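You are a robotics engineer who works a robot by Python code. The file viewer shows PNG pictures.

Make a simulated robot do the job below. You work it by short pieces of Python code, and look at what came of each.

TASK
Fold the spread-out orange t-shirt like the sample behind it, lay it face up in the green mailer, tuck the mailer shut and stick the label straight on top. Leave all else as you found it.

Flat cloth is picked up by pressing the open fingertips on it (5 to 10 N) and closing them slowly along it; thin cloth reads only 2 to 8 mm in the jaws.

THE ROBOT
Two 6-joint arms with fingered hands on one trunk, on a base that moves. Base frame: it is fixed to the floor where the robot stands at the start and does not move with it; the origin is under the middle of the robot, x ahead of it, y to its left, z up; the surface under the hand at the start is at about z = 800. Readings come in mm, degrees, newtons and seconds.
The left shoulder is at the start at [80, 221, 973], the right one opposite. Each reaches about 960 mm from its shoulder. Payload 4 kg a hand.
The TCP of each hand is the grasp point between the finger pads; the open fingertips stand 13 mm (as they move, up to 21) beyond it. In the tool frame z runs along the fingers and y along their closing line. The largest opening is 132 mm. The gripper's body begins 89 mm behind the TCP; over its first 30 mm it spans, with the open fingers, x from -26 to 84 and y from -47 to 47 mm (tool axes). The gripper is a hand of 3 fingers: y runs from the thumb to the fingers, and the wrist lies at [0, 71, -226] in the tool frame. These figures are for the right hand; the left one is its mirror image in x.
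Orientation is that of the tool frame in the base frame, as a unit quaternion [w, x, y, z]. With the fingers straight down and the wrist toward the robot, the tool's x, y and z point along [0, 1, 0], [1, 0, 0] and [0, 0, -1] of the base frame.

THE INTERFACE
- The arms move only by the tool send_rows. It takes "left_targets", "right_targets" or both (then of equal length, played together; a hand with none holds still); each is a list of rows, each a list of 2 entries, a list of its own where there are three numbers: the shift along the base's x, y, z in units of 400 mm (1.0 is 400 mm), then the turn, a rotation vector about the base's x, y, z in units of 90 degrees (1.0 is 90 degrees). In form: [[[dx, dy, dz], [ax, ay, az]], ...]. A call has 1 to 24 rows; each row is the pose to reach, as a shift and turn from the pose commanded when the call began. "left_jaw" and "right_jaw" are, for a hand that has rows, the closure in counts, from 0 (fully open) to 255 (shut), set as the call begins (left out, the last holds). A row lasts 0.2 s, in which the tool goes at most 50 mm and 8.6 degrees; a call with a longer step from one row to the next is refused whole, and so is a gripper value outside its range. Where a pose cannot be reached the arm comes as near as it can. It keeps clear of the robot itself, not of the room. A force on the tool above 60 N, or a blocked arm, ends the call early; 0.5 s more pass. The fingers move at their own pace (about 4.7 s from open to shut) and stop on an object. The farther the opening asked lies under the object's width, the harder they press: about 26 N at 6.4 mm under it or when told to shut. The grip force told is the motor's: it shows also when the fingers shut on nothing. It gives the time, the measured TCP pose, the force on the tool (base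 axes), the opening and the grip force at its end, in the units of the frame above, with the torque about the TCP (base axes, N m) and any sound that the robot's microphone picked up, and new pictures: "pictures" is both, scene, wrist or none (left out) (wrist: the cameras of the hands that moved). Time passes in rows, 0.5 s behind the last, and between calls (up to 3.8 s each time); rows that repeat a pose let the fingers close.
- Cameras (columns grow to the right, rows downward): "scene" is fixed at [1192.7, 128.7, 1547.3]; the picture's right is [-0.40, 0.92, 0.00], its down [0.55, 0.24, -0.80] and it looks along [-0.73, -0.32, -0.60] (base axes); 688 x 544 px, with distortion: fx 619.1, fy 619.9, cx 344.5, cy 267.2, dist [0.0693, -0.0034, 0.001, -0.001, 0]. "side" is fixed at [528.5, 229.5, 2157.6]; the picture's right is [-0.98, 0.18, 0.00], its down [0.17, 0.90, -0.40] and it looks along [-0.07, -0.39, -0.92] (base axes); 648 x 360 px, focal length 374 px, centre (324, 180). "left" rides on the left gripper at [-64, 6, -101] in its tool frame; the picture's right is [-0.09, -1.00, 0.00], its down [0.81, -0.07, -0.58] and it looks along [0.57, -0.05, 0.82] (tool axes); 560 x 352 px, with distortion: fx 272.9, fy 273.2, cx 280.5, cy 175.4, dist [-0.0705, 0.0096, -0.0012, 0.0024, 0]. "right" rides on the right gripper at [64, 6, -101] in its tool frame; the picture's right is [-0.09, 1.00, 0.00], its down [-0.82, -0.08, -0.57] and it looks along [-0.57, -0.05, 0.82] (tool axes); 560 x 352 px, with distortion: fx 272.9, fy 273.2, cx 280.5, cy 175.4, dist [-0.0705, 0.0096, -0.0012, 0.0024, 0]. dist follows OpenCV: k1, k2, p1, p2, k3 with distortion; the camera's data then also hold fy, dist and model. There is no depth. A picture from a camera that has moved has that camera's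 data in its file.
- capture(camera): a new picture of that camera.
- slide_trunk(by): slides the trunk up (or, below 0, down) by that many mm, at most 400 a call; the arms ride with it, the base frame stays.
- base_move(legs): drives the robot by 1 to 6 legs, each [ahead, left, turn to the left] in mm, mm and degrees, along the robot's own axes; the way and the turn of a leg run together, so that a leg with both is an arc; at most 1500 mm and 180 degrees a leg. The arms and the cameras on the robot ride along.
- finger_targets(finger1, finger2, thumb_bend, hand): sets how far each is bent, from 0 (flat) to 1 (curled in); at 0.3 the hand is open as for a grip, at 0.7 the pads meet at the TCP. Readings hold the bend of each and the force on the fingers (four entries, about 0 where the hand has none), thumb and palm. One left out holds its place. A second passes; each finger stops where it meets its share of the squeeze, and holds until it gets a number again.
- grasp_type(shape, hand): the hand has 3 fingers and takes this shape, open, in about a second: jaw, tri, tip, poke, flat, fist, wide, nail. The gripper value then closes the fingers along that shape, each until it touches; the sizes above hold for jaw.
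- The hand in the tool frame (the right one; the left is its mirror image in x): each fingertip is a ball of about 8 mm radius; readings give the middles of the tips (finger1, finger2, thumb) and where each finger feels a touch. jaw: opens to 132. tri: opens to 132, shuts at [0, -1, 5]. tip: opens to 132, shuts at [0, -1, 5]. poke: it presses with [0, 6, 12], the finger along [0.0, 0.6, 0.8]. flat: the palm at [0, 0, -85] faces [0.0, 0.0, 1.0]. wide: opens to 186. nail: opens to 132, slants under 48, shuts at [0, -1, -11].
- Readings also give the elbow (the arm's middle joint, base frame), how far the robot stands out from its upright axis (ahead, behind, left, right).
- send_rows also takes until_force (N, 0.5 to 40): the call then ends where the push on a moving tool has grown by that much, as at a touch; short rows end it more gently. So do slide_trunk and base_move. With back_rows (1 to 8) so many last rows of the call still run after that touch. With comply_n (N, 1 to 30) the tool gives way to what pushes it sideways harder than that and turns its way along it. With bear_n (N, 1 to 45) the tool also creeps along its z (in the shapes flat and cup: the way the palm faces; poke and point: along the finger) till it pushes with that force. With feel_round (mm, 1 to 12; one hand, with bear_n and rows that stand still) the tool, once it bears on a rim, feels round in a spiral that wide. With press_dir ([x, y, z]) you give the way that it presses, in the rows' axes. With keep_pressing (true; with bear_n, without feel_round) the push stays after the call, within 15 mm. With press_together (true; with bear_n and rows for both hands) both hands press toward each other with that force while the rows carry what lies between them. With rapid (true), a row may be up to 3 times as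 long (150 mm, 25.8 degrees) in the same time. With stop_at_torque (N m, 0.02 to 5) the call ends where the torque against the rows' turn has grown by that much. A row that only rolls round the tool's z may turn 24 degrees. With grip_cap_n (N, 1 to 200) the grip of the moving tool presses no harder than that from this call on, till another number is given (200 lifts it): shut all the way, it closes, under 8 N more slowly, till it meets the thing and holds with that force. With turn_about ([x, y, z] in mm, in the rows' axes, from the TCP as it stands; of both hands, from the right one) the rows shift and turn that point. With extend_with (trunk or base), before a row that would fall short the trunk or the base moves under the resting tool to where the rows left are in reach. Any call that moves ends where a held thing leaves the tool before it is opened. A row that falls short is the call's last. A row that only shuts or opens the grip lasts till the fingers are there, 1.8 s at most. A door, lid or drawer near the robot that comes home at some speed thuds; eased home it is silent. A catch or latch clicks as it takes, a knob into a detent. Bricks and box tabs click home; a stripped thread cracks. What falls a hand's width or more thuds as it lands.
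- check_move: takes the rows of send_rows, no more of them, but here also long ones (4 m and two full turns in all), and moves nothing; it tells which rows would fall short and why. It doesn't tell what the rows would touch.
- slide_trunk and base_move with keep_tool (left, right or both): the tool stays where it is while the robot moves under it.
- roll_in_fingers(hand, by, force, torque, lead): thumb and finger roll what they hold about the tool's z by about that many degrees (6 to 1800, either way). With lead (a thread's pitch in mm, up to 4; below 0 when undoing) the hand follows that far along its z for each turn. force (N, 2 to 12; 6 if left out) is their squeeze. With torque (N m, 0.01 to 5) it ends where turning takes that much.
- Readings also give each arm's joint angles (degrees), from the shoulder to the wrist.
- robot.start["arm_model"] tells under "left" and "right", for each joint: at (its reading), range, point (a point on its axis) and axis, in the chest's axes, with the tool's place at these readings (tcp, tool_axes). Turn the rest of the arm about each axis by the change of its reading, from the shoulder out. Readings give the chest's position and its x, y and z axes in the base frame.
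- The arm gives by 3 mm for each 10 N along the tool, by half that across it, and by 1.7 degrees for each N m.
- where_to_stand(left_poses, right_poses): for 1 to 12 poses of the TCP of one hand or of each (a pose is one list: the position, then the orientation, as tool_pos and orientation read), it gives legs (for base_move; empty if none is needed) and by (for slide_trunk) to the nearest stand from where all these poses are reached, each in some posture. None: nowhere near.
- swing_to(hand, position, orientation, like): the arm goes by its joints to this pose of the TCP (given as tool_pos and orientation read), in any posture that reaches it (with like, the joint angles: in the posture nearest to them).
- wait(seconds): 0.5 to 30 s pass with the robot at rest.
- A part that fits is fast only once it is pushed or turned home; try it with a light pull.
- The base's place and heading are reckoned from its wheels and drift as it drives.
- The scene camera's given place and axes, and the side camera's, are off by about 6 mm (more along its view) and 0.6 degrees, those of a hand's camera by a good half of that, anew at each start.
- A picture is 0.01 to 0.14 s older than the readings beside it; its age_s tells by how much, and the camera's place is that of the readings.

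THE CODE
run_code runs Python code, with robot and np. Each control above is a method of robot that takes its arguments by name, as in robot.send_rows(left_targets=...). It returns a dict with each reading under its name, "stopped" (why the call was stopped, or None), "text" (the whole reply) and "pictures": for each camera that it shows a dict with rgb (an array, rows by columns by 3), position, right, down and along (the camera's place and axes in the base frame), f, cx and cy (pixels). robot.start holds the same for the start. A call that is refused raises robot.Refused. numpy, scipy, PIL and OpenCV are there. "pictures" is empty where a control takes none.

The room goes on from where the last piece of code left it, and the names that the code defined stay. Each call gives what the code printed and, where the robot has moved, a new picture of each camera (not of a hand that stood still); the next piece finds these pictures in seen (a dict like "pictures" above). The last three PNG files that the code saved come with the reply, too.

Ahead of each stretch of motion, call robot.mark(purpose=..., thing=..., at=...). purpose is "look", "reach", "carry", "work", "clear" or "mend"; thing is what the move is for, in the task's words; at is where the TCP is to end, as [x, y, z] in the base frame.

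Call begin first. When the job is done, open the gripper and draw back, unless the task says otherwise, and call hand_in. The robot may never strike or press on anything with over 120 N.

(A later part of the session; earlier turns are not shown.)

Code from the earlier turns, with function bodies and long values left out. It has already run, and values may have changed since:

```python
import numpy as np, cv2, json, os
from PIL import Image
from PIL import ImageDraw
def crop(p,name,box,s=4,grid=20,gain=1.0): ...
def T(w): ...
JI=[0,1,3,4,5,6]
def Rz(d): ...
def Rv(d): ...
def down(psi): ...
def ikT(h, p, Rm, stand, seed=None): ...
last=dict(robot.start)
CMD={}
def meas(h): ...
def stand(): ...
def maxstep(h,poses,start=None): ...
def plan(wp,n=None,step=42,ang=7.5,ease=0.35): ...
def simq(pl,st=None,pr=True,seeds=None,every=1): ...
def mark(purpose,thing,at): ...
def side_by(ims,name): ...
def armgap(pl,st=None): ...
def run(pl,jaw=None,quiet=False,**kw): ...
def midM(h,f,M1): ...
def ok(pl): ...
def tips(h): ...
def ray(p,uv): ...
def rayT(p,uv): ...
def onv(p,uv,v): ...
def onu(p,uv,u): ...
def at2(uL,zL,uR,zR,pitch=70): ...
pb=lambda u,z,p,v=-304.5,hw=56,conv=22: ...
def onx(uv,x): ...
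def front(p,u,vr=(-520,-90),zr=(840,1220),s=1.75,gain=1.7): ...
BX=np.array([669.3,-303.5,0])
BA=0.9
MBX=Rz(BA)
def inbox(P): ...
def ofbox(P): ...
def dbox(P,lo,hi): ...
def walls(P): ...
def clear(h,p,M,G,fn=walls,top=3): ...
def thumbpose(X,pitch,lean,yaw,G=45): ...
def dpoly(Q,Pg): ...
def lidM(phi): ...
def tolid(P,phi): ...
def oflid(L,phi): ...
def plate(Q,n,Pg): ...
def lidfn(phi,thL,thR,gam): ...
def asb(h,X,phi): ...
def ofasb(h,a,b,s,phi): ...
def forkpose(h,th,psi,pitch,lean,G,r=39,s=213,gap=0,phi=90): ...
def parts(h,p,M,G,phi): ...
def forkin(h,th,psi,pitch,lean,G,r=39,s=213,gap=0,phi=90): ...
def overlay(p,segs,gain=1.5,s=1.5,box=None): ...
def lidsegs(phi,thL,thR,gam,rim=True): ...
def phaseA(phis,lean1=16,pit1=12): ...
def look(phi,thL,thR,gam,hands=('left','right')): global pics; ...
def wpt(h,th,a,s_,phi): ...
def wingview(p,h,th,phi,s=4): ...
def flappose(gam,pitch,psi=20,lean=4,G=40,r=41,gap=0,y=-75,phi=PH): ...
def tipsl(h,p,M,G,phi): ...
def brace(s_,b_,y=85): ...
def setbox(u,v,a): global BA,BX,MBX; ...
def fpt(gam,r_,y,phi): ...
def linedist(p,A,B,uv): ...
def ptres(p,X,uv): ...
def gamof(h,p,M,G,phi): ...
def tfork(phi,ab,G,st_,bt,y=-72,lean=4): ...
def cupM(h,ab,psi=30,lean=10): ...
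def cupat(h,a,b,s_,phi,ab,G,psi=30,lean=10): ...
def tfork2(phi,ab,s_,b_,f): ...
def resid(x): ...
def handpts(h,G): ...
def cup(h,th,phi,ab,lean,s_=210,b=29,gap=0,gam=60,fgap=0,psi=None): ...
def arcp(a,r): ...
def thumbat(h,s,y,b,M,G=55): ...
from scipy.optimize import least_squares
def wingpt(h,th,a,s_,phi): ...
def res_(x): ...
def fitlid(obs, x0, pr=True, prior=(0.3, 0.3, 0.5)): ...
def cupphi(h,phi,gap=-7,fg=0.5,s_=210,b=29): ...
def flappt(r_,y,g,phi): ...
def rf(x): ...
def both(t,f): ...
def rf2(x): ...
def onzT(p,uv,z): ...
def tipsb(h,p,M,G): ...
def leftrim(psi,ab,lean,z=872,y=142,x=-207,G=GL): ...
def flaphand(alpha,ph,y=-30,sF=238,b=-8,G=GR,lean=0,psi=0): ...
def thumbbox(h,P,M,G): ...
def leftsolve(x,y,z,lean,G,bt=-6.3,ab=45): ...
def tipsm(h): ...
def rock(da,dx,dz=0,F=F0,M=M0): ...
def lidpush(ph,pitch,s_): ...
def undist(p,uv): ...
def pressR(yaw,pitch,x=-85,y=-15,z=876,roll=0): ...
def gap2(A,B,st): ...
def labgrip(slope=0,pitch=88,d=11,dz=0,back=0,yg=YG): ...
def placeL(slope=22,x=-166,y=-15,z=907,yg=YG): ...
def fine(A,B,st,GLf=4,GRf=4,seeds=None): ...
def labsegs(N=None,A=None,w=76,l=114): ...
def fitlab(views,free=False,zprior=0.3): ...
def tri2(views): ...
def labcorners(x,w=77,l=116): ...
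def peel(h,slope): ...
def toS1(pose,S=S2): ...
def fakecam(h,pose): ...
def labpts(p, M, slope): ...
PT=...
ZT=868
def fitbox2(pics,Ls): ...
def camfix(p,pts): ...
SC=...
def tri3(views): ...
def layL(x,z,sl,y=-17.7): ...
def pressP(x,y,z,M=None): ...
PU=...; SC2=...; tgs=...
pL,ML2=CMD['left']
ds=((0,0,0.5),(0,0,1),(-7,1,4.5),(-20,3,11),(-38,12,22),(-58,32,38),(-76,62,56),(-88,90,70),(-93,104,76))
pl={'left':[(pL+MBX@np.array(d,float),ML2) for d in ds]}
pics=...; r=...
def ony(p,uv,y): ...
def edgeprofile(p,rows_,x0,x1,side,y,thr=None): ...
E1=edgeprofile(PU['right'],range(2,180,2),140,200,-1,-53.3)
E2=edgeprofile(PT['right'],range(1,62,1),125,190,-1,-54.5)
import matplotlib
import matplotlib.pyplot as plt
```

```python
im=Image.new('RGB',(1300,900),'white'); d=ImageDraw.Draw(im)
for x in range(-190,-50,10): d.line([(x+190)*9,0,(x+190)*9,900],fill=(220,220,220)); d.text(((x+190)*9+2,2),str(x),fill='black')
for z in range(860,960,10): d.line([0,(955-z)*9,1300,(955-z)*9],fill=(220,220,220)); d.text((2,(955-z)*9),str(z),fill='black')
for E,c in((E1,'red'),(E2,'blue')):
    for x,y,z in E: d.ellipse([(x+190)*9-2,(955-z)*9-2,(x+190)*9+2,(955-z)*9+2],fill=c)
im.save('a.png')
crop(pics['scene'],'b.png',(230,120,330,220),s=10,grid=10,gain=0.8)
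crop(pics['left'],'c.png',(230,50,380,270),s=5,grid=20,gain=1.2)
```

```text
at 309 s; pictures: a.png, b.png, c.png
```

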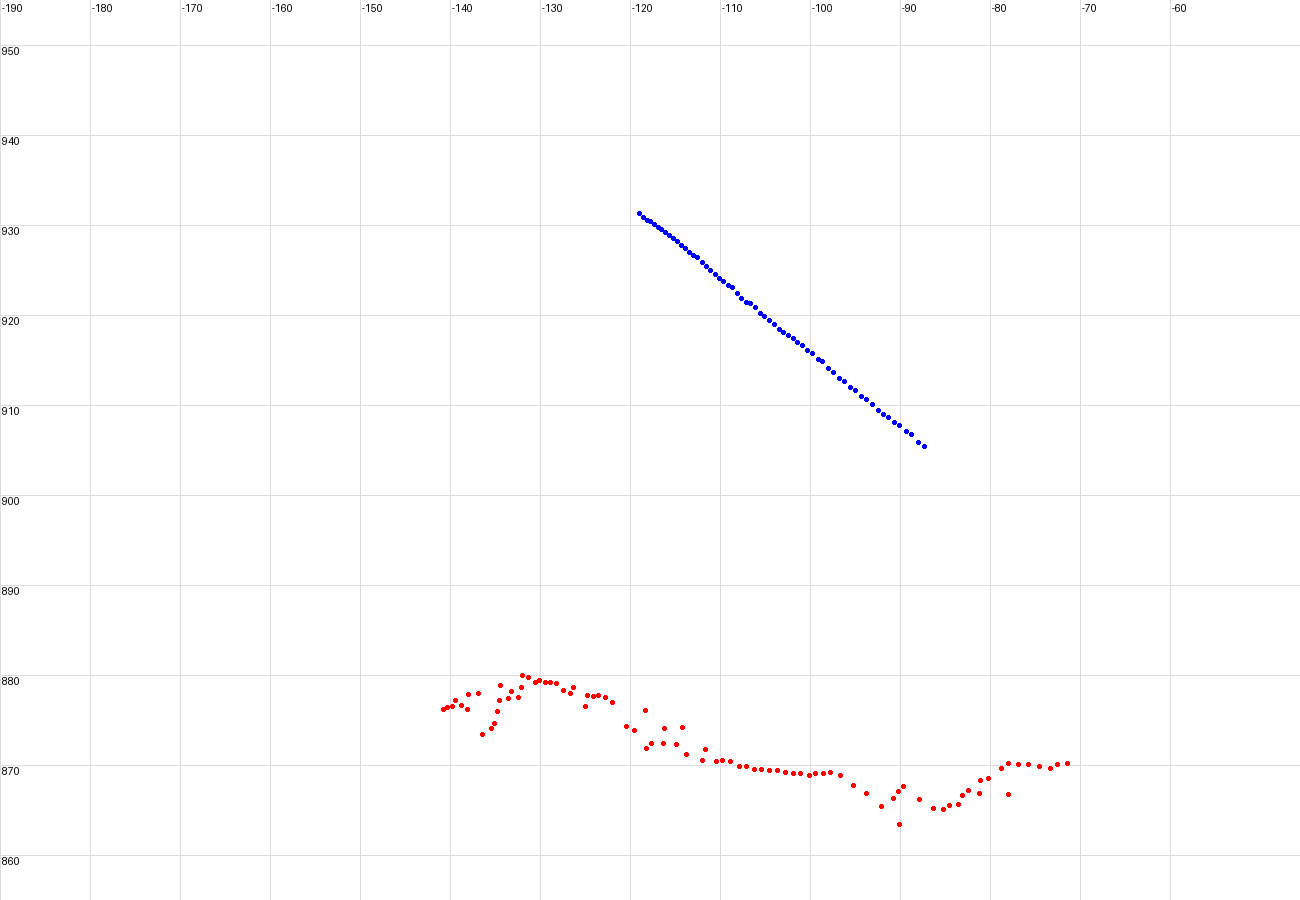

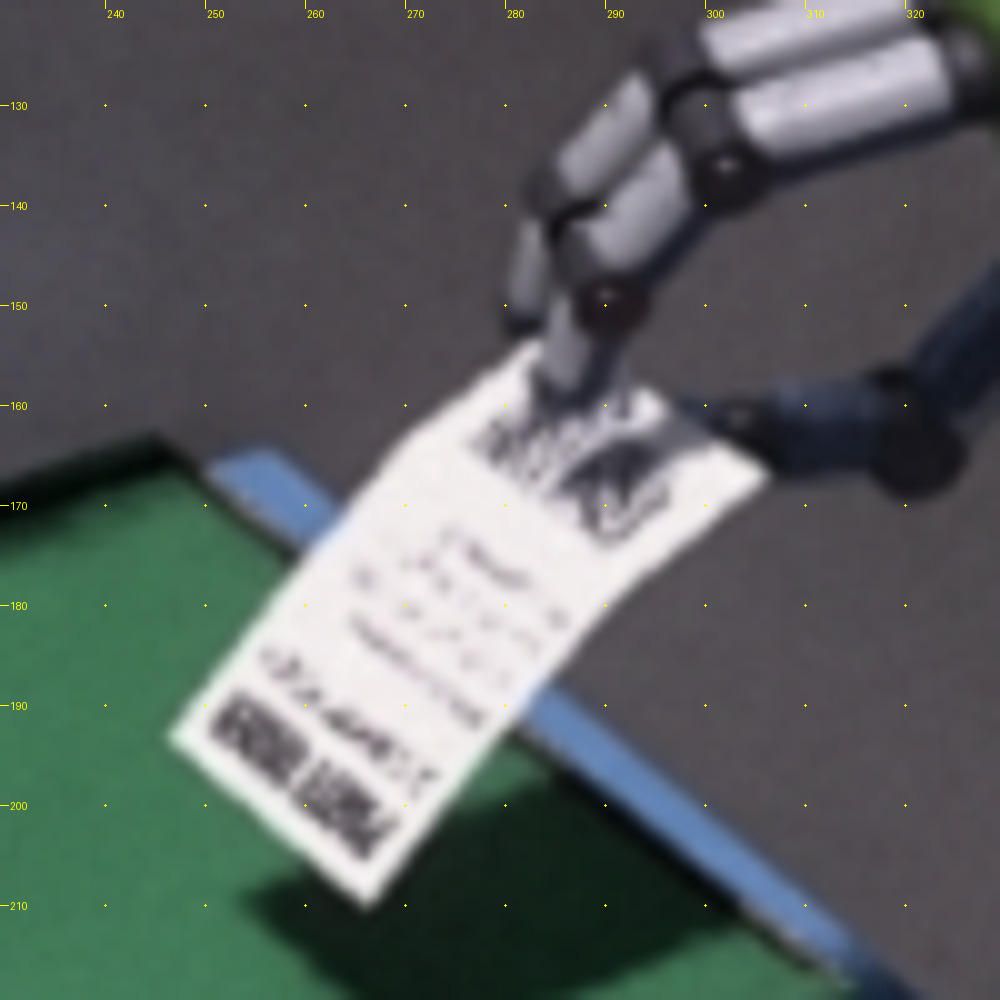

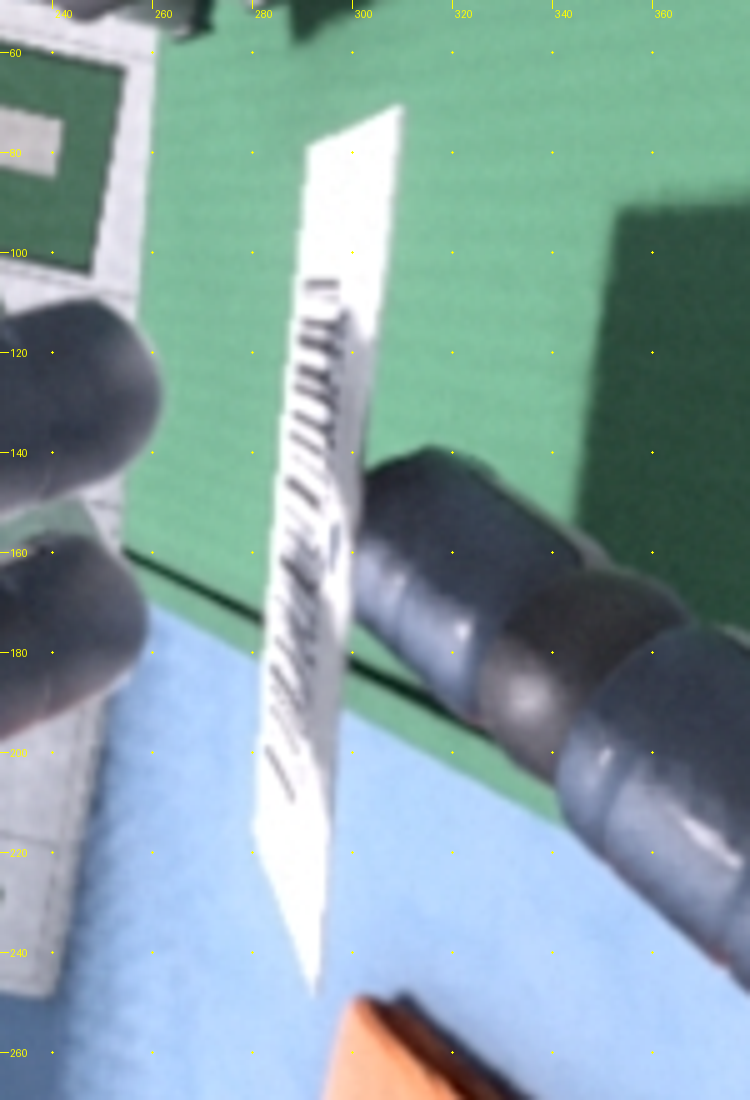

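```python
crop(pics['scene'],'a.png',(125,150,325,300),s=8,grid=20,gain=1.3)
crop(pics['right'],'b.png',(0,0,480,352),s=3,grid=20,gain=1.3)
crop(pics['left'],'c.png',(220,0,520,260),s=4,grid=20,gain=1.3)
```

```text
at 309 s; pictures: a.png, b.png, c.png
```

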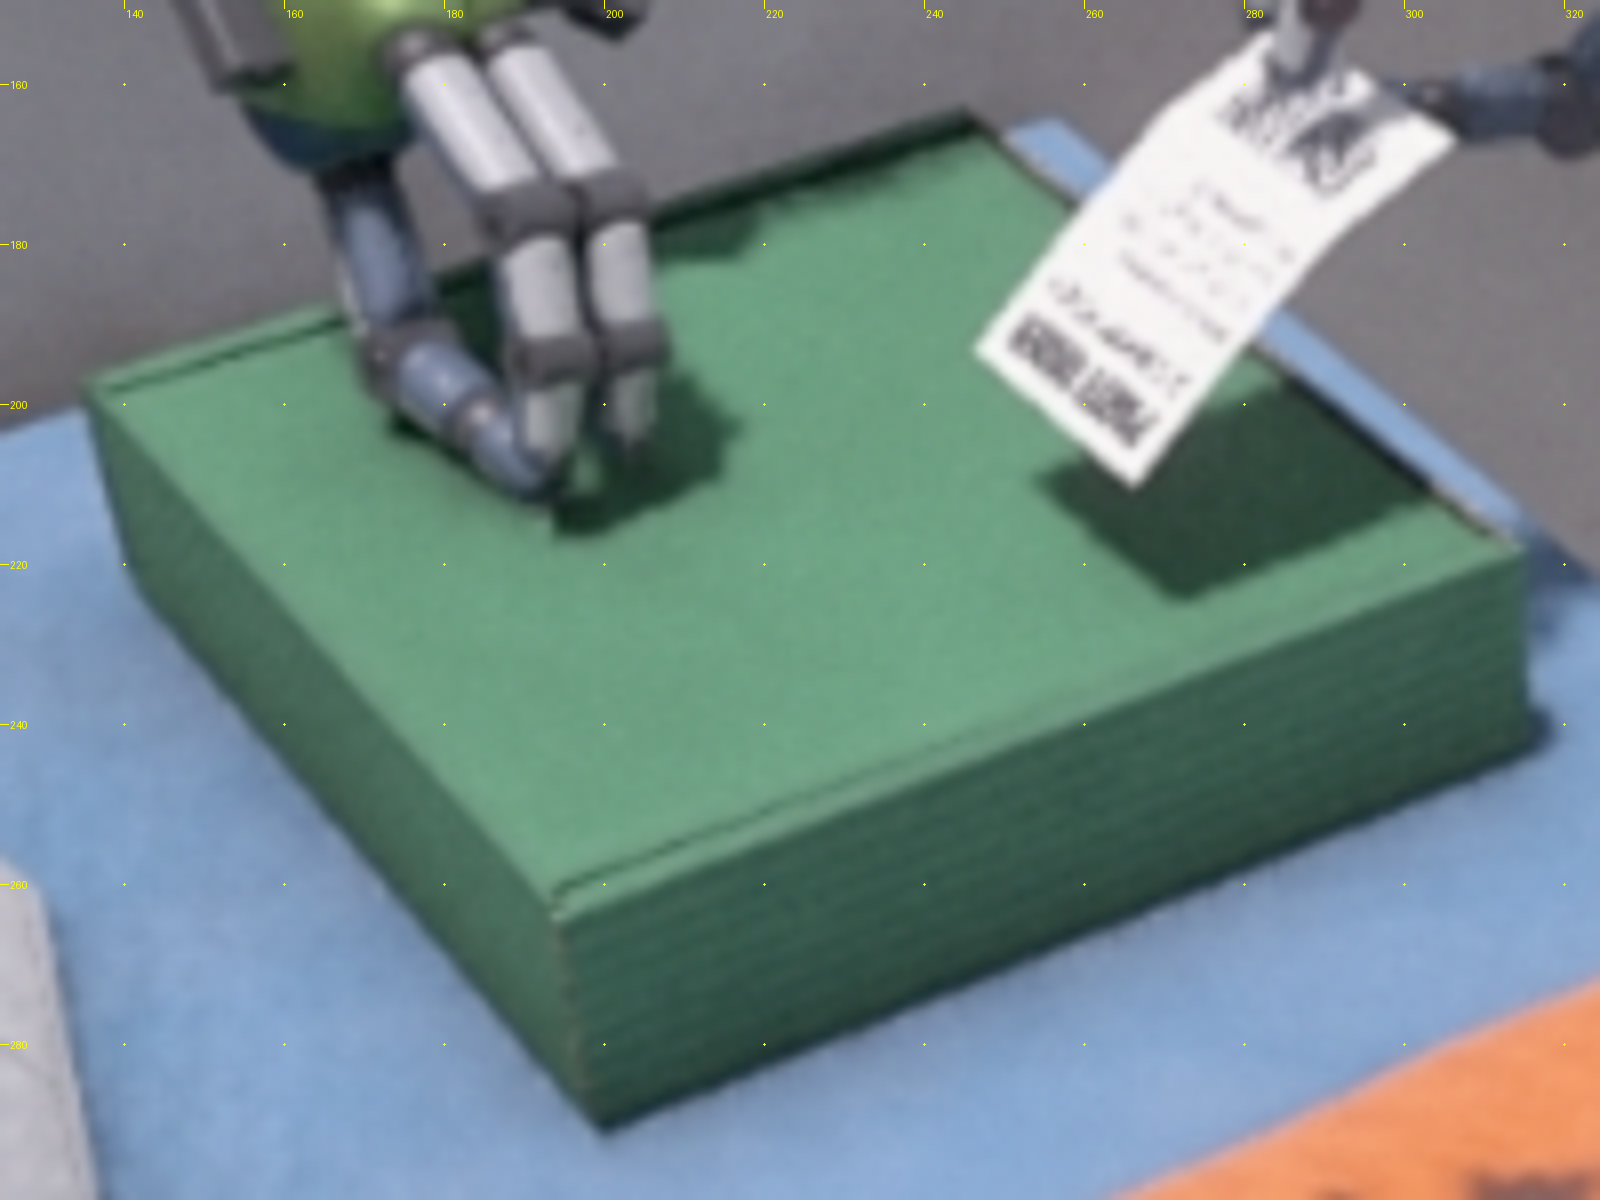

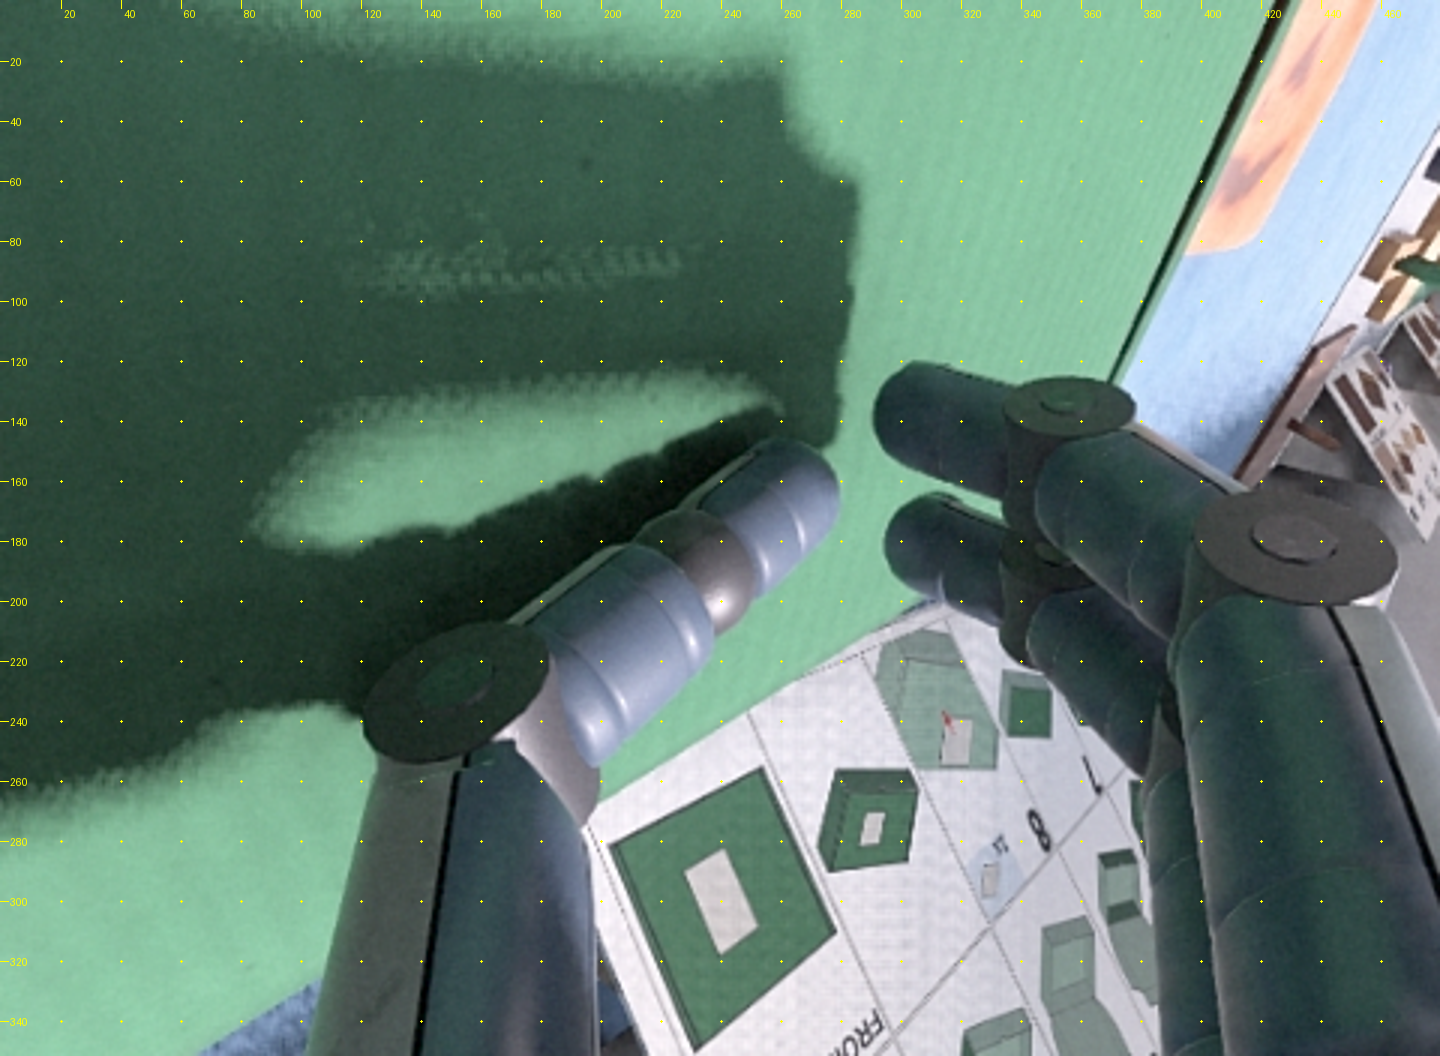

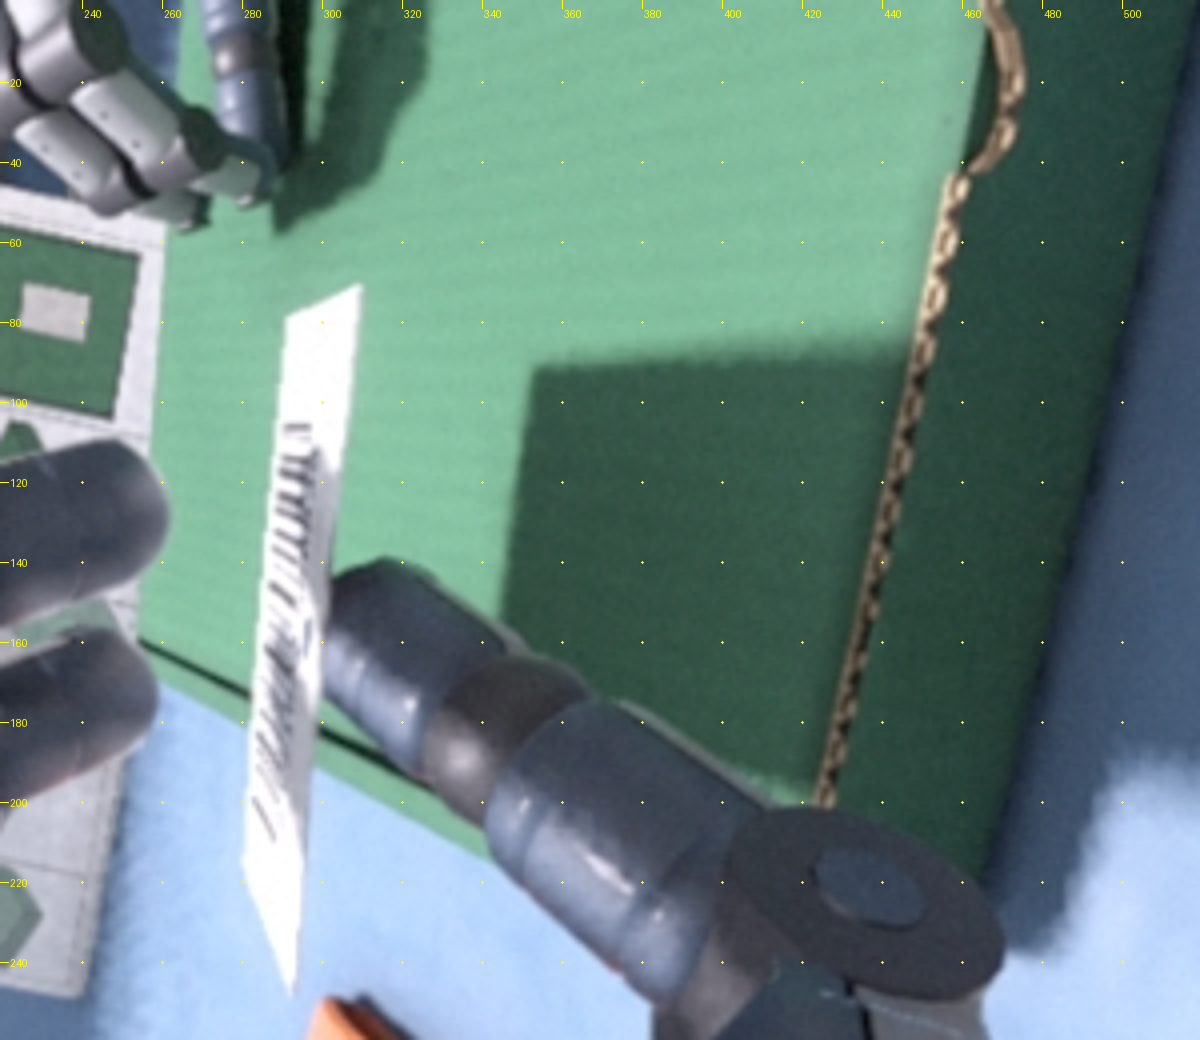

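```python
Bold=(BX[0],BX[1],BA)
old=[((127.3,200.8),ZT),((189.2,267.5),ZT),((309,220),ZT),((195,293.6),801),((310.3,244.3),801)]
new=[(134.7,197.0),(194.3,264.7),(315,217.8),(200,291.3),(316,242.6)]
A_=np.array([inbox(onzT(SC,uv,z)) for uv,z in old]); B_=np.array([onzT(SC,uv,z) for uv,(_,z) in zip(new,old)])
def rs(x): return ((A_@Rz(x[2]).T+[x[0],x[1],0])-B_)[:,:2].ravel()
f=least_squares(rs,Bold); print('scene',f.x.round(1),f.fun.round(1)); xs=f.x
setbox(*xs)
xh=fitbox2(pics,[('right','gapL',[(425.5,0),(371.5,127)]),('right','back',[(308,199.5),(202,266),(66,351)]),('left','gapL',[(254.5,159.5),(326,196)]),('left','outL',[(260,170.5),(341,214.5)]),('left','back',[(264.5,5),(260,65),(254.5,150)])])
setbox(*((xs+xh[:3])/2)); print(BX,BA)
SD=camfix(pics['side'],[((1.5,-145,ZT),(300+(1253-980)/9-.5,75+147/9-.5)),((1.5,145,ZT),(300+(1033-980)/9-.5,75+657/9-.5)),((-258,145,ZT),(300+(1602-980)/9-.5,75+835/9-.5)),((-258,-145,ZT),(300+(1783-980)/9-.5,75+298/9-.5))])
Lb={}
Lb['FR']=tri3([(SC,(246.2,193.2)),(SD,(353.9,132.6))]); Lb['FL']=tri3([(SC,(266.1,210.5)),(SD,(347.6,149.5))])
Lb['NL']=tri3([(SC,(306.7,166.8)),(pics['left'],(292.7,248.9)),(SD,(375.1,149.5))])
Lb['kL']=tri3([(SC,(290.5,179.7)),(pics['left'],(280.5,215.9))]); Lb['kR']=tri3([(SC,(270.5,162.8)),(pics['left'],(290.9,78.9))])
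p,M=meas('left'); print('TCP',inbox(p).round(1),'thumb',inbox(tipsm('left'))[2].round(1))
for k,v in Lb.items(): print(k,v,(v[0]-inbox(p)).round(1))
# label corners in the left camera: first grip against now
print('then NR (294,70) NL (272.5,252.5); now NR (309.9,70.1) NL (292.7,248.9)')
```

```text
scene [ 662.4 -285.9    3.3] [ 0.5  2.6 -1.2 -0.9  1.9  1.2 -1.8 -2.5  0.6 -0.3]
box [ 664.2 -285.2    2.7  134.5  145. ] [ 1.7 -1.8 -0.4 -0.6 -1.3  0.9 -1.   0.1 -0.1  0.7  0.6  1.1  0.  -0. ]
[ 663.28548047 -285.53729636    0.        ] 2.9975872266095234
cam [ 0.1 12.5  9.1 -0.   0.   1. ] [-0.3 -0.3  0.1  0.1  0.1  0.1  0.1  0.1  0.   0.4  0.3 -0.   0.   0.3]
TCP [-249.6   83.4  973.2] thumb [-254.2   82.   955.9]
FR (array([-163.5,   42.6,  909.5]), array([1.6, 1.6])) [ 86.1 -40.8 -63.7]
FL (array([-163.4,  121.3,  909.2]), array([1.8, 1.8])) [ 86.2  37.9 -64. ]
NL (array([-262.6,  119.6,  970.6]), array([0.5, 0.4, 0.3])) [-13.   36.2  -2.6]
kL (array([-224.3,  120.9,  955.1]), array([0.2, 0.2])) [ 25.3  37.5 -18.1]
kR (array([-225.3,   44.6,  957.5]), array([0.8, 0.8])) [ 24.3 -38.8 -15.7]
then NR (294,70) NL (272.5,252.5); now NR (309.9,70.1) NL (292.7,248.9)
at 309 s; pictures: none, as the robot has not moved
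```

```python
pL,MLc=meas('left'); hingeB=inbox(pL)+[24.8,-1.2,-16.9]
h_tool=MLc.T@(ofbox(hingeB)-pL); th_tool=np.array(last['left_fingertips'][2]); print(h_tool.round(1))
ML26=Rz(-0.7)@MLc
def layH(hx,hz,sl,y=-17): M=MBX@Rv(sl-26)@MBX.T@ML26; return ofbox((hx,y,hz))-M@h_tool,M
St=tuple(stand())
for a in((-145,874,40),(-146,866,48),(-147,862,56),(-148.5,859,62)):
    p,M=layH(*a); Pt,Rr_,N=handpts('left',15); low=(p+Pt@M.T)[:,2]-Rr_
    q,e,m,pts=ikT('left',p,M,St,np.array(last['left_joint angles'],float)); print(a,'ball',inbox(p+M@th_tool).round(1),'low %.1f'%low.min(),N[int(low.argmin())],q[JI].round(),round(e),round(m))
res=[]
for yaw in(80,95,110,125):
    for pitch in(42,50):
        for roll in(-20,0,20):
            M=MBX@Rz(yaw)@Rv(-pitch)@down(roll); P_=pressP(-110,-20,875,M)
            o=[fine(layH(*a),P_,St,15,5) for a in((-145,874,40),(-148.5,859,62))]
            Pt,Rr_,N=handpts('right',5); low=(P_[0]+Pt@M.T)[:,2]-Rr_; lf=min(l for l,n in zip(low,N) if n[0]=='f')
            print(yaw,pitch,roll,o[0][:3],o[1][:3],'room',o[1][4],o[1][5]['right'][:3],'fingers low %.0f'%lf)
```

```text
[ 9.7 -3.2 28.3]
(-145, 874, 40) ball [-173.6  -16.8  880.8] low 872.4 td [ -33.   16.   98.   10. -100.   23.] 0 15
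(-146, 866, 48) ball [-173.4  -16.8  876.7] low 868.2 td [ -31.   20.   94.   15. -106.   24.] 0 9
(-147, 862, 56) ball [-172.7  -16.8  876.4] low 867.8 td [ -29.   24.   88.   21. -111.   26.] 0 4
(-148.5, 859, 62) ball [-172.5  -16.8  876. ] low 867.4 td [ -28.   27.   84.   25. -115.   28.] 0 0
80 42 -20 (20, 'f1m', 'cam') (3, 'cam', 'cam') room 94 ([-1, 32, 73, 7, -115, -65], 11, 0) fingers low 876
80 42 0 (10, 'f2d', 'f1d') (0, 'f2m', 'f1m') room 96 ([-2, 28, 81, 2, -109, -80], 0, 6) fingers low 880
80 42 20 (-1, 'f2d', 'f1d') (-15, 'f1m', 'f1m') room 96 ([-2, 23, 88, 2, -98, -96], 0, 17) fingers low 876
80 50 -20 (19, 'f2d', 'f1d') (10, 'f2d', 'f1d') room 68 ([2, 31, 73, 14, -115, -66], 1, 0) fingers low 878
80 50 0 (9, 'f2d', 'f1d') (-1, 'f1m', 'f1m') room 74 ([2, 27, 81, 10, -106, -81], 0, 9) fingers low 882
80 50 20 (-1, 'f2d', 'f1d') (-14, 'f1m', 'f1m') room 75 ([2, 22, 87, 10, -95, -96], 0, 20) fingers low 878
95 42 -20 (16, 'f2d', 'f1d') (6, 'f2d', 'f1d') room 96 ([-1, 37, 65, 3, -115, -80], 3, 0) fingers low 876
95 42 0 (6, 'f2d', 'f1d') (-2, 'f2d', 'f1d') room 96 ([-2, 32, 75, 2, -107, -96], 0, 8) fingers low 880
95 42 20 (-2, 'f2d', 'f1d') (-14, 'f1m', 'f1m') room 95 ([-1, 27, 82, 5, -97, -111], 0, 18) fingers low 876
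95 50 -20 (15, 'f2d', 'f1d') (6, 'f2d', 'f1d') room 76 ([1, 37, 62, 10, -114, -82], 0, 1) fingers low 878
95 50 0 (6, 'f2d', 'f1d') (-2, 'f2d', 'f1d') room 75 ([1, 32, 72, 10, -106, -97], 0, 9) fingers low 882
95 50 20 (0, 'f2d', 'f1d') (-13, 'f1m', 'f1m') room 68 ([2, 27, 79, 14, -96, -112], 0, 19) fingers low 878
110 42 -20 (11, 'f2d', 'f1d') (1, 'f2d', 'f1d') room 96 ([-3, 41, 58, -1, -112, -95], 0, 3) fingers low 876
110 42 0 (3, 'f2d', 'f1d') (-5, 'f2d', 'f1d') room 96 ([-2, 36, 68, 2, -105, -110], 0, 10) fingers low 880
110 42 20 (0, 'f2d', 'f1d') (-13, 'f1m', 'f1m') room 95 ([-1, 32, 75, 8, -96, -125], 0, 19) fingers low 876
110 50 -20 (11, 'f2d', 'f1d') (2, 'f2d', 'f1d') room 91 ([0, 44, 51, 6, -111, -97], 0, 4) fingers low 878
110 50 0 (5, 'f2d', 'f1d') (-4, 'f2d', 'f1d') room 83 ([1, 38, 62, 9, -104, -111], 0, 11) fingers low 882
110 50 20 (3, 'f2d', 'f1d') (-10, 'f1d', 'f1m') room 69 ([2, 33, 69, 16, -96, -126], 0, 19) fingers low 878
125 42 -20 (7, 'f2d', 'f1d') (-3, 'f2d', 'f1d') room 96 ([-4, 46, 50, -4, -108, -109], 0, 7) fingers low 876
125 42 0 (3, 'f2d', 'f1d') (-5, 'f2d', 'f1d') room 96 ([-3, 40, 61, 2, -102, -124], 0, 13) fingers low 880
125 42 20 (2, 'f1d', 'f1m') (-9, 'f1d', 'f1m') room 96 ([-1, 36, 67, 11, -95, -140], 0, 20) fingers low 876
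125 50 -20 (8, 'f2d', 'f1d') (-1, 'f2d', 'f1d') room 96 ([-2, 51, 37, 2, -105, -111], 0, 10) fingers low 878
125 50 0 (5, 'f2d', 'f1d') (-3, 'f2d', 'f1d') room 96 ([-1, 44, 51, 8, -101, -126], 0, 14) fingers low 882
125 50 20 (5, 'f1d', 'f1d') (-6, 'f1d', 'f1d') room 80 ([1, 39, 59, 17, -95, -141], 0, 20) fingers low 878
at 309 s; pictures: none, as the robot has not moved
```

```python
MP2=MBX@Rz(80)@Rv(-50)@down(-6)
for a in((-145,874,40),(-146,866,48),(-147.5,861,58)): print(fine(layH(*a),pressP(-99,-20,875,MP2),St,15,5))
pR,MR=CMD['right']
wR=[(pR+[0,0,22],MR),pressP(-80,-24,922,MP2)]
rowsR=plan({'right':wR},n=5,ease=0.2)['right']
rowsL=plan({'left':[layH(-175,945,26,y=15),layH(-131.5,924,26)]},n=6,ease=0.3)['left']
rowsL+=[layH(*a) for a in((-131,914,26),(-135.5,903.5,29),(-140,893,33),(-143.3,883,37),(-145,875.5,40),(-145.3,873,41))]
rowsR+=[rowsR[-1]]*3; c0=CMD['right']; CMD['right']=rowsR[-1]; rowsR+=plan({'right':[pressP(-97,-20,897,MP2)]},n=4,ease=0.3)['right']; CMD['right']=c0
pl={'left':rowsL,'right':rowsR}; print(len(rowsL),len(rowsR),[maxstep(h,pl[h]) for h in pl])
Pt,Rr_,N=handpts('right',5)
for i in range(len(rowsL)):
    H=inbox(rowsL[i][0]+rowsL[i][1]@h_tool); far=np.array([H[0]+61,H[1],H[2]-47]) if H[2]>913.5 else np.array([-69.5,H[1],866.5])
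    Lp=np.array([H+(far-H)*t+[0,y,0] for t in np.linspace(0,1,9) for y in np.linspace(-38,38,9)]); Pw=inbox(rowsR[i][0]+Pt@rowsR[i][1].T)
    print(i,fine(rowsL[i],rowsR[i],St,15,5)[0],round((np.linalg.norm(Pw[:,None]-Lp[None],axis=2)-Rr_[:,None]).min()),end=' | ')
if ok(pl):
    mark('mend','label',rowsL[-1][0])
    r=run(pl)
    print(last['left_finger forces'])
    pics={k:robot.capture(camera=k)['pictures'][k] for k in('side','scene','left','right')}; PW=dict(pics)
    tg=[ofbox(x) for x in((-69.5,21.5,866.5),(-69.5,-55.5,866.5),(-187,-55.5,864.5),(-187,21.5,864.5))]; tgs=[(tg[i],tg[(i+1)%4]) for i in range(4)]
    SC2['rgb']=pics['scene']['rgb']; SD['rgb']=pics['side']['rgb']
    side_by([overlay(SC2,tgs,1.3,7,(150,130,290,260)),overlay(SD,tgs,1.6,9,(300,75,400,175))],'b.png')
    side_by([overlay(pics[k],tgs,s=1.6) for k in('left','right')],'c.png')
```

```text
(24, 'f2d', 'f1d', 'room', 74, {'left': ([-33, 16, 98, 10, -100, 23], 0, 15, [388, -232, 1090]), 'right': ([2, 30, 75, 11, -108, -77], 0, 7, [559, -434, 1085])})
(21, 'f2d', 'f1d', 'room', 74, {'left': ([-31, 20, 94, 15, -106, 24], 0, 9, [418, -230, 1097]), 'right': ([2, 30, 75, 11, -108, -77], 0, 7, [559, -434, 1085])})
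(16, 'f2d', 'f1d', 'room', 74, {'left': ([-29, 25, 87, 22, -112, 27], 0, 3, [458, -228, 1106]), 'right': ([2, 30, 75, 11, -108, -77], 0, 7, [559, -434, 1085])})
12 13 [np.float64(0.5919521051827731), np.float64(0.8341567038944184)]
0 85 64 | 1 67 47 | 2 49 36 | 3 37 28 | 4 34 24 | 5 36 21 | 6 35 28 | 7 39 34 | 8 44 39 | 9 43 37 | 10 38 32 | 11 32 24 | left p [ 499.2 -308.8  896.2] y [0.68 0.03 0.73] z [ 0.7  -0.34 -0.63] F [ 1.  -0.3 -0.8] gap 15.0 gf 0.1 q [ -33   15   99   11 -100   24]
right p [ 572.1 -306.9  912.6] y [0.18 0.62 0.76] z [ 0.09  0.76 -0.64] F [ 0.2  1.  -1.3] gap 5.4 gf 0.0 q [   2   31   78   11 -112  -76]
stopped: None | clock 312.1 | stand [-8.010e+01 -2.012e+02  3.000e-01  3.622e+02]
[0.0, 0.0, 0.0, 0.1, 0.9, 0.0]
at 312 s; pictures: scene, right, left, side, b.png, c.png
```

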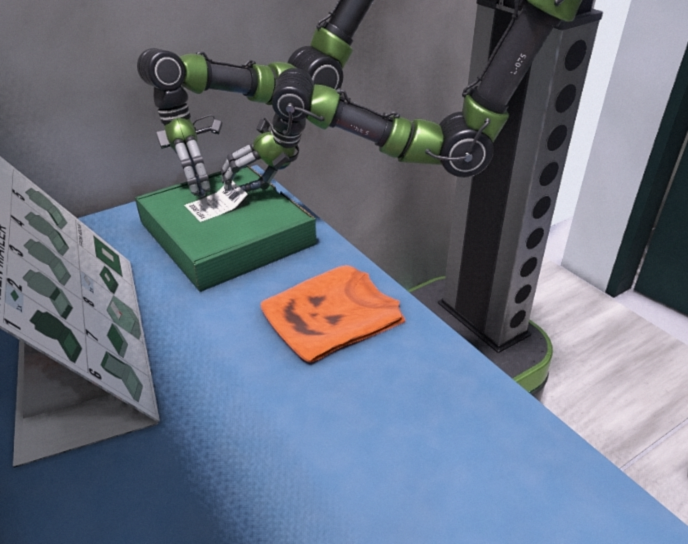

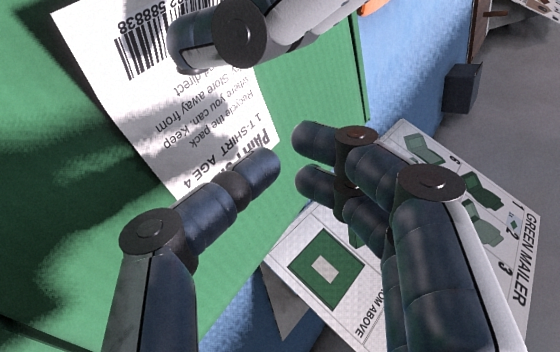

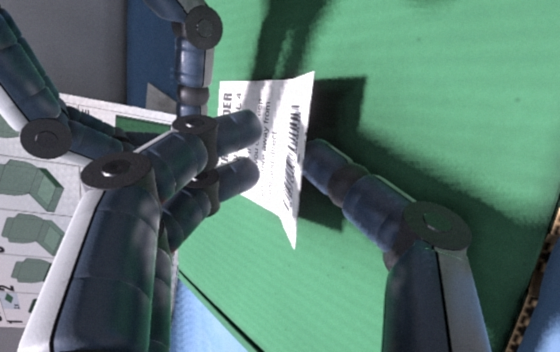

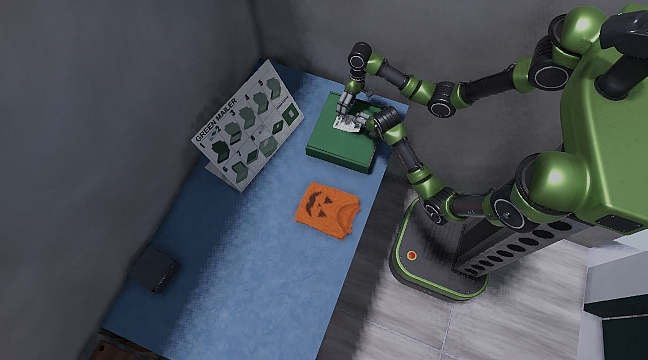

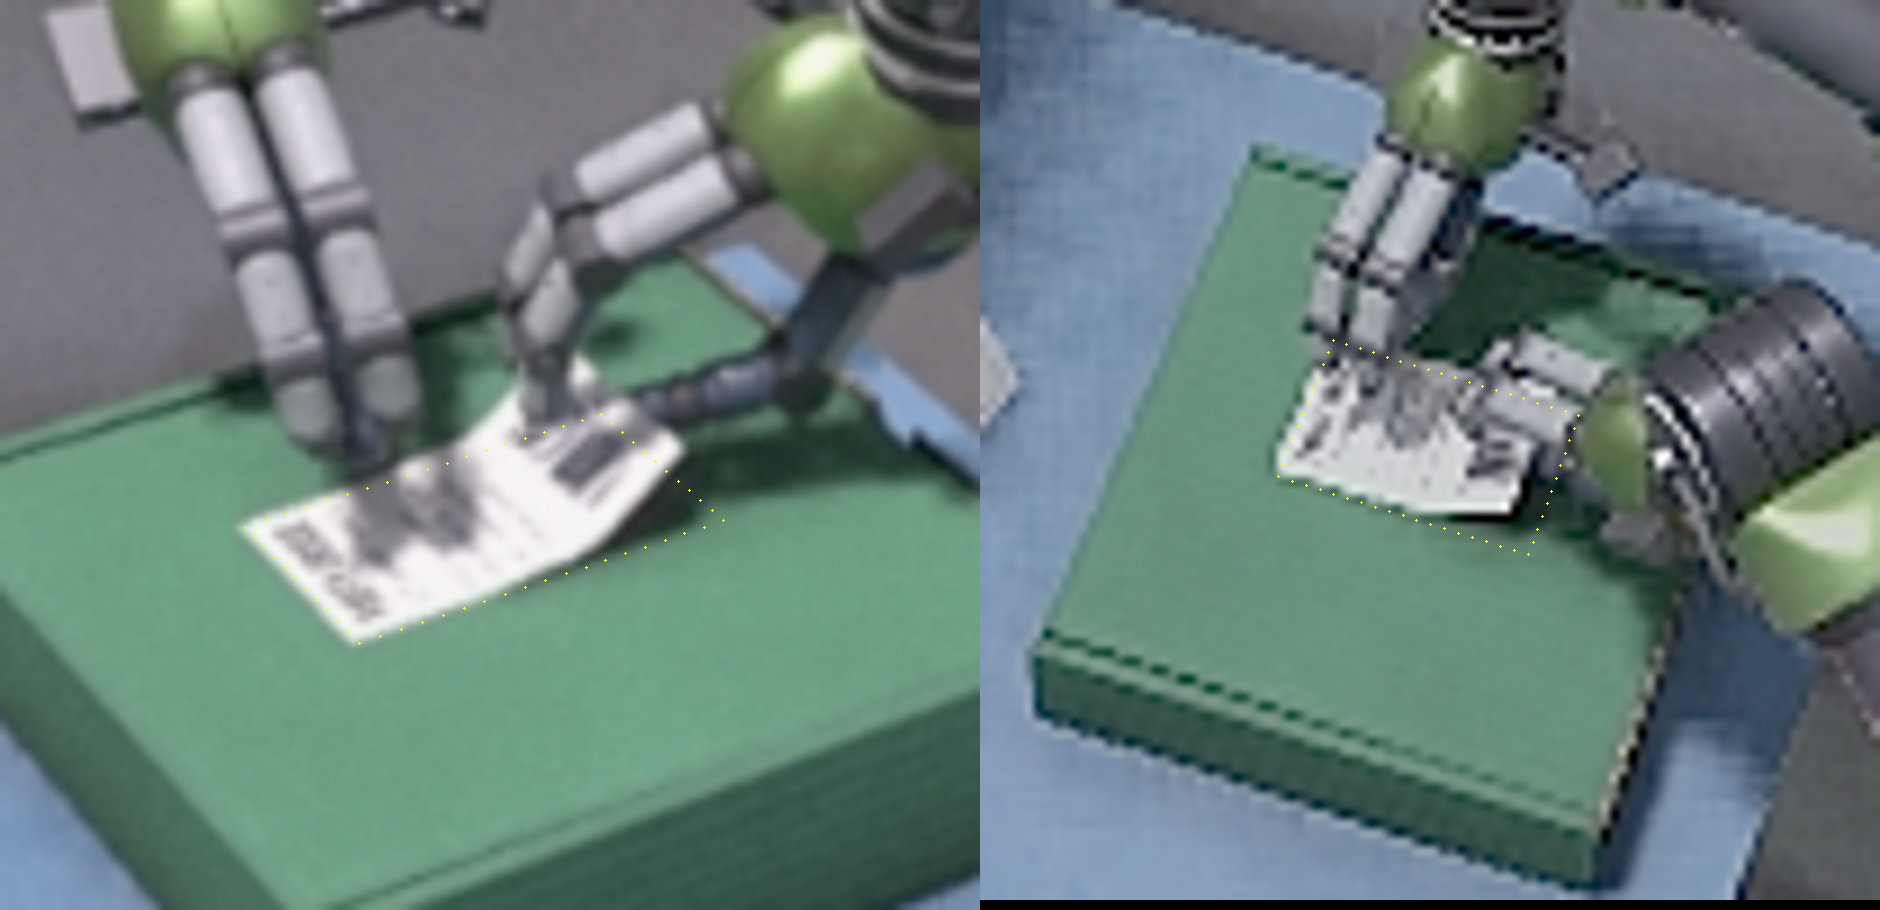

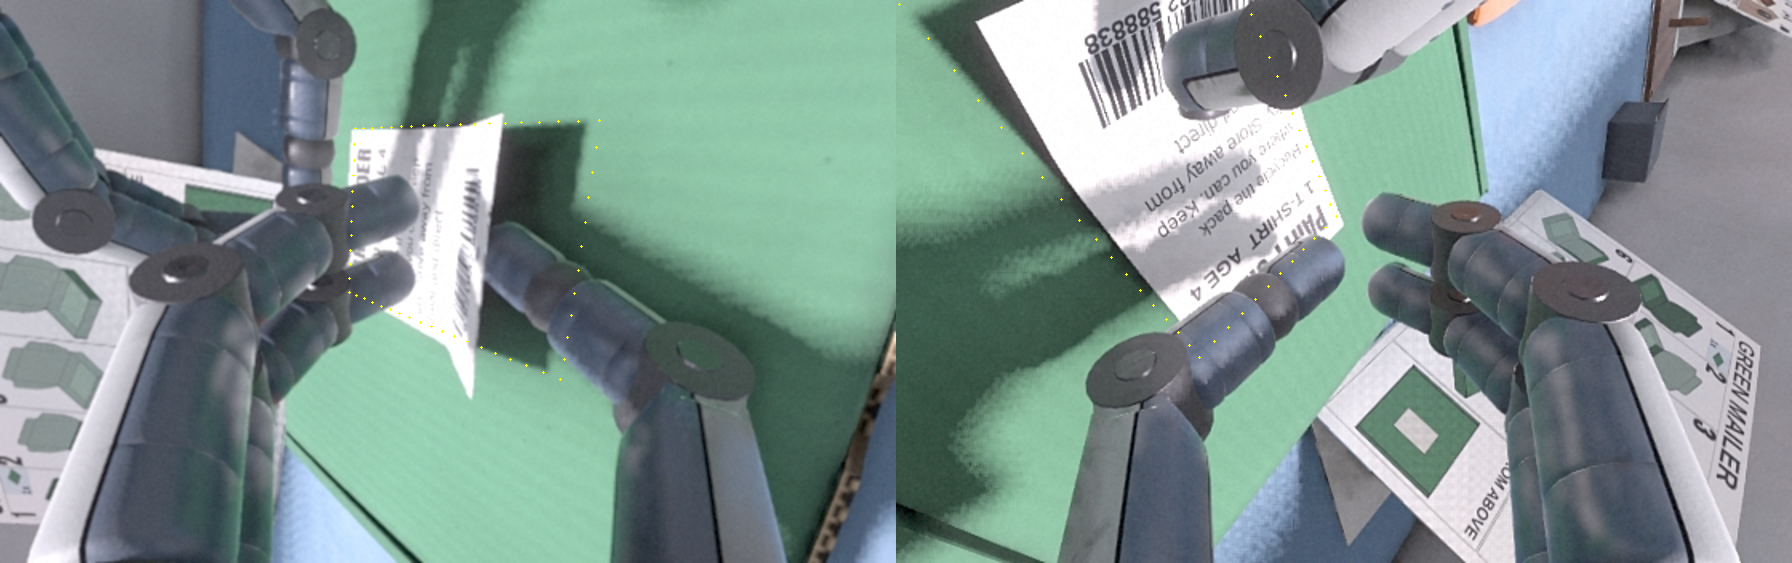

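```python
mark('work','label',pressP(-99,-19,874,MP2)[0])
r=run({'right':[pressP(-99,-19,z,MP2) for z in(886,878,875,872.5,870,868,866,864,862,860)]},until_force=9)
print(inbox(tipsm('right')).round(1).tolist(),last['right_finger forces'])
F0L=np.array(last['left_force'])
mark('work','label',layH(-147,862,55)[0])
r=run({'left':[layH(*a) for a in((-145.6,870,44),(-146,867,47),(-146.3,865,50),(-146.7,863.3,53),(-147,862,55.5))]},until_force=7)
print('left dF',(np.array(last['left_force'])-F0L).round(1),last['left_torque'],last['left_finger forces'],last.get('left_touch'),inbox(tipsm('left')).round(1).tolist(),last['right_finger forces'])
def look2():
    global pics
    pics={k:robot.capture(camera=k)['pictures'][k] for k in('side','scene','left','right')}
    SC2['rgb']=pics['scene']['rgb']; SD['rgb']=pics['side']['rgb']
    side_by([overlay(SC2,tgs,1.1,7,(150,130,290,260)),overlay(pics['left'],[],1.3,3.6,(180,30,430,280))],'b.png')
    side_by([overlay(pics['right'],tgs,1.2,s=1.8),overlay(SD,tgs,1.6,6.4,(300,75,400,175))],'c.png')
look2()
```

```text
right p [ 567.2 -306.1  883.6] y [0.18 0.62 0.76] z [ 0.09  0.76 -0.64] F [-1.2  1.6  5. ] gap 4.5 gf 0.1 q [   2   30   76   11 -108  -77]
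stopped: stopped in row 8 (right hand): the force on the tool changed by as much as was asked; the commanded pose now lies on the row's line, as far along as the tool got | clock 314.8 | stand [-8.100e+01 -2.012e+02  3.000e-01  3.622e+02]
[[-105.7, -2.4, 889.6], [-82.7, -7.8, 887.4], [-98.3, -19.1, 873.6]] [0.0, 0.1, 0.0, 0.1, 6.6, 0.0]
left p [ 501.9 -308.6  890. ] y [0.84 0.04 0.54] z [ 0.52 -0.35 -0.78] F [-2.4 -0.8  1.1] gap 14.4 gf 0.1 q [ -29   23   90   21 -110   26]
stopped: None | clock 316.4 | stand [-8.200e+01 -2.008e+02  3.000e-01  3.623e+02]
left dF [-2.5  2.6  2. ] [0.12, 0.06, -0.01] [0.1, 0.0, 0.1, 0.1, 0.3, 0.1] [None, None, [-1.1, -8.8, 0.7]] [[-149.0, -28.4, 897.5], [-145.1, -5.1, 889.6], [-174.4, -15.8, 877.6]] [0.1, 0.0, 0.0, 0.1, 9.4, 0.0]
at 316 s; pictures: scene, right, left, side, b.png, c.png
```

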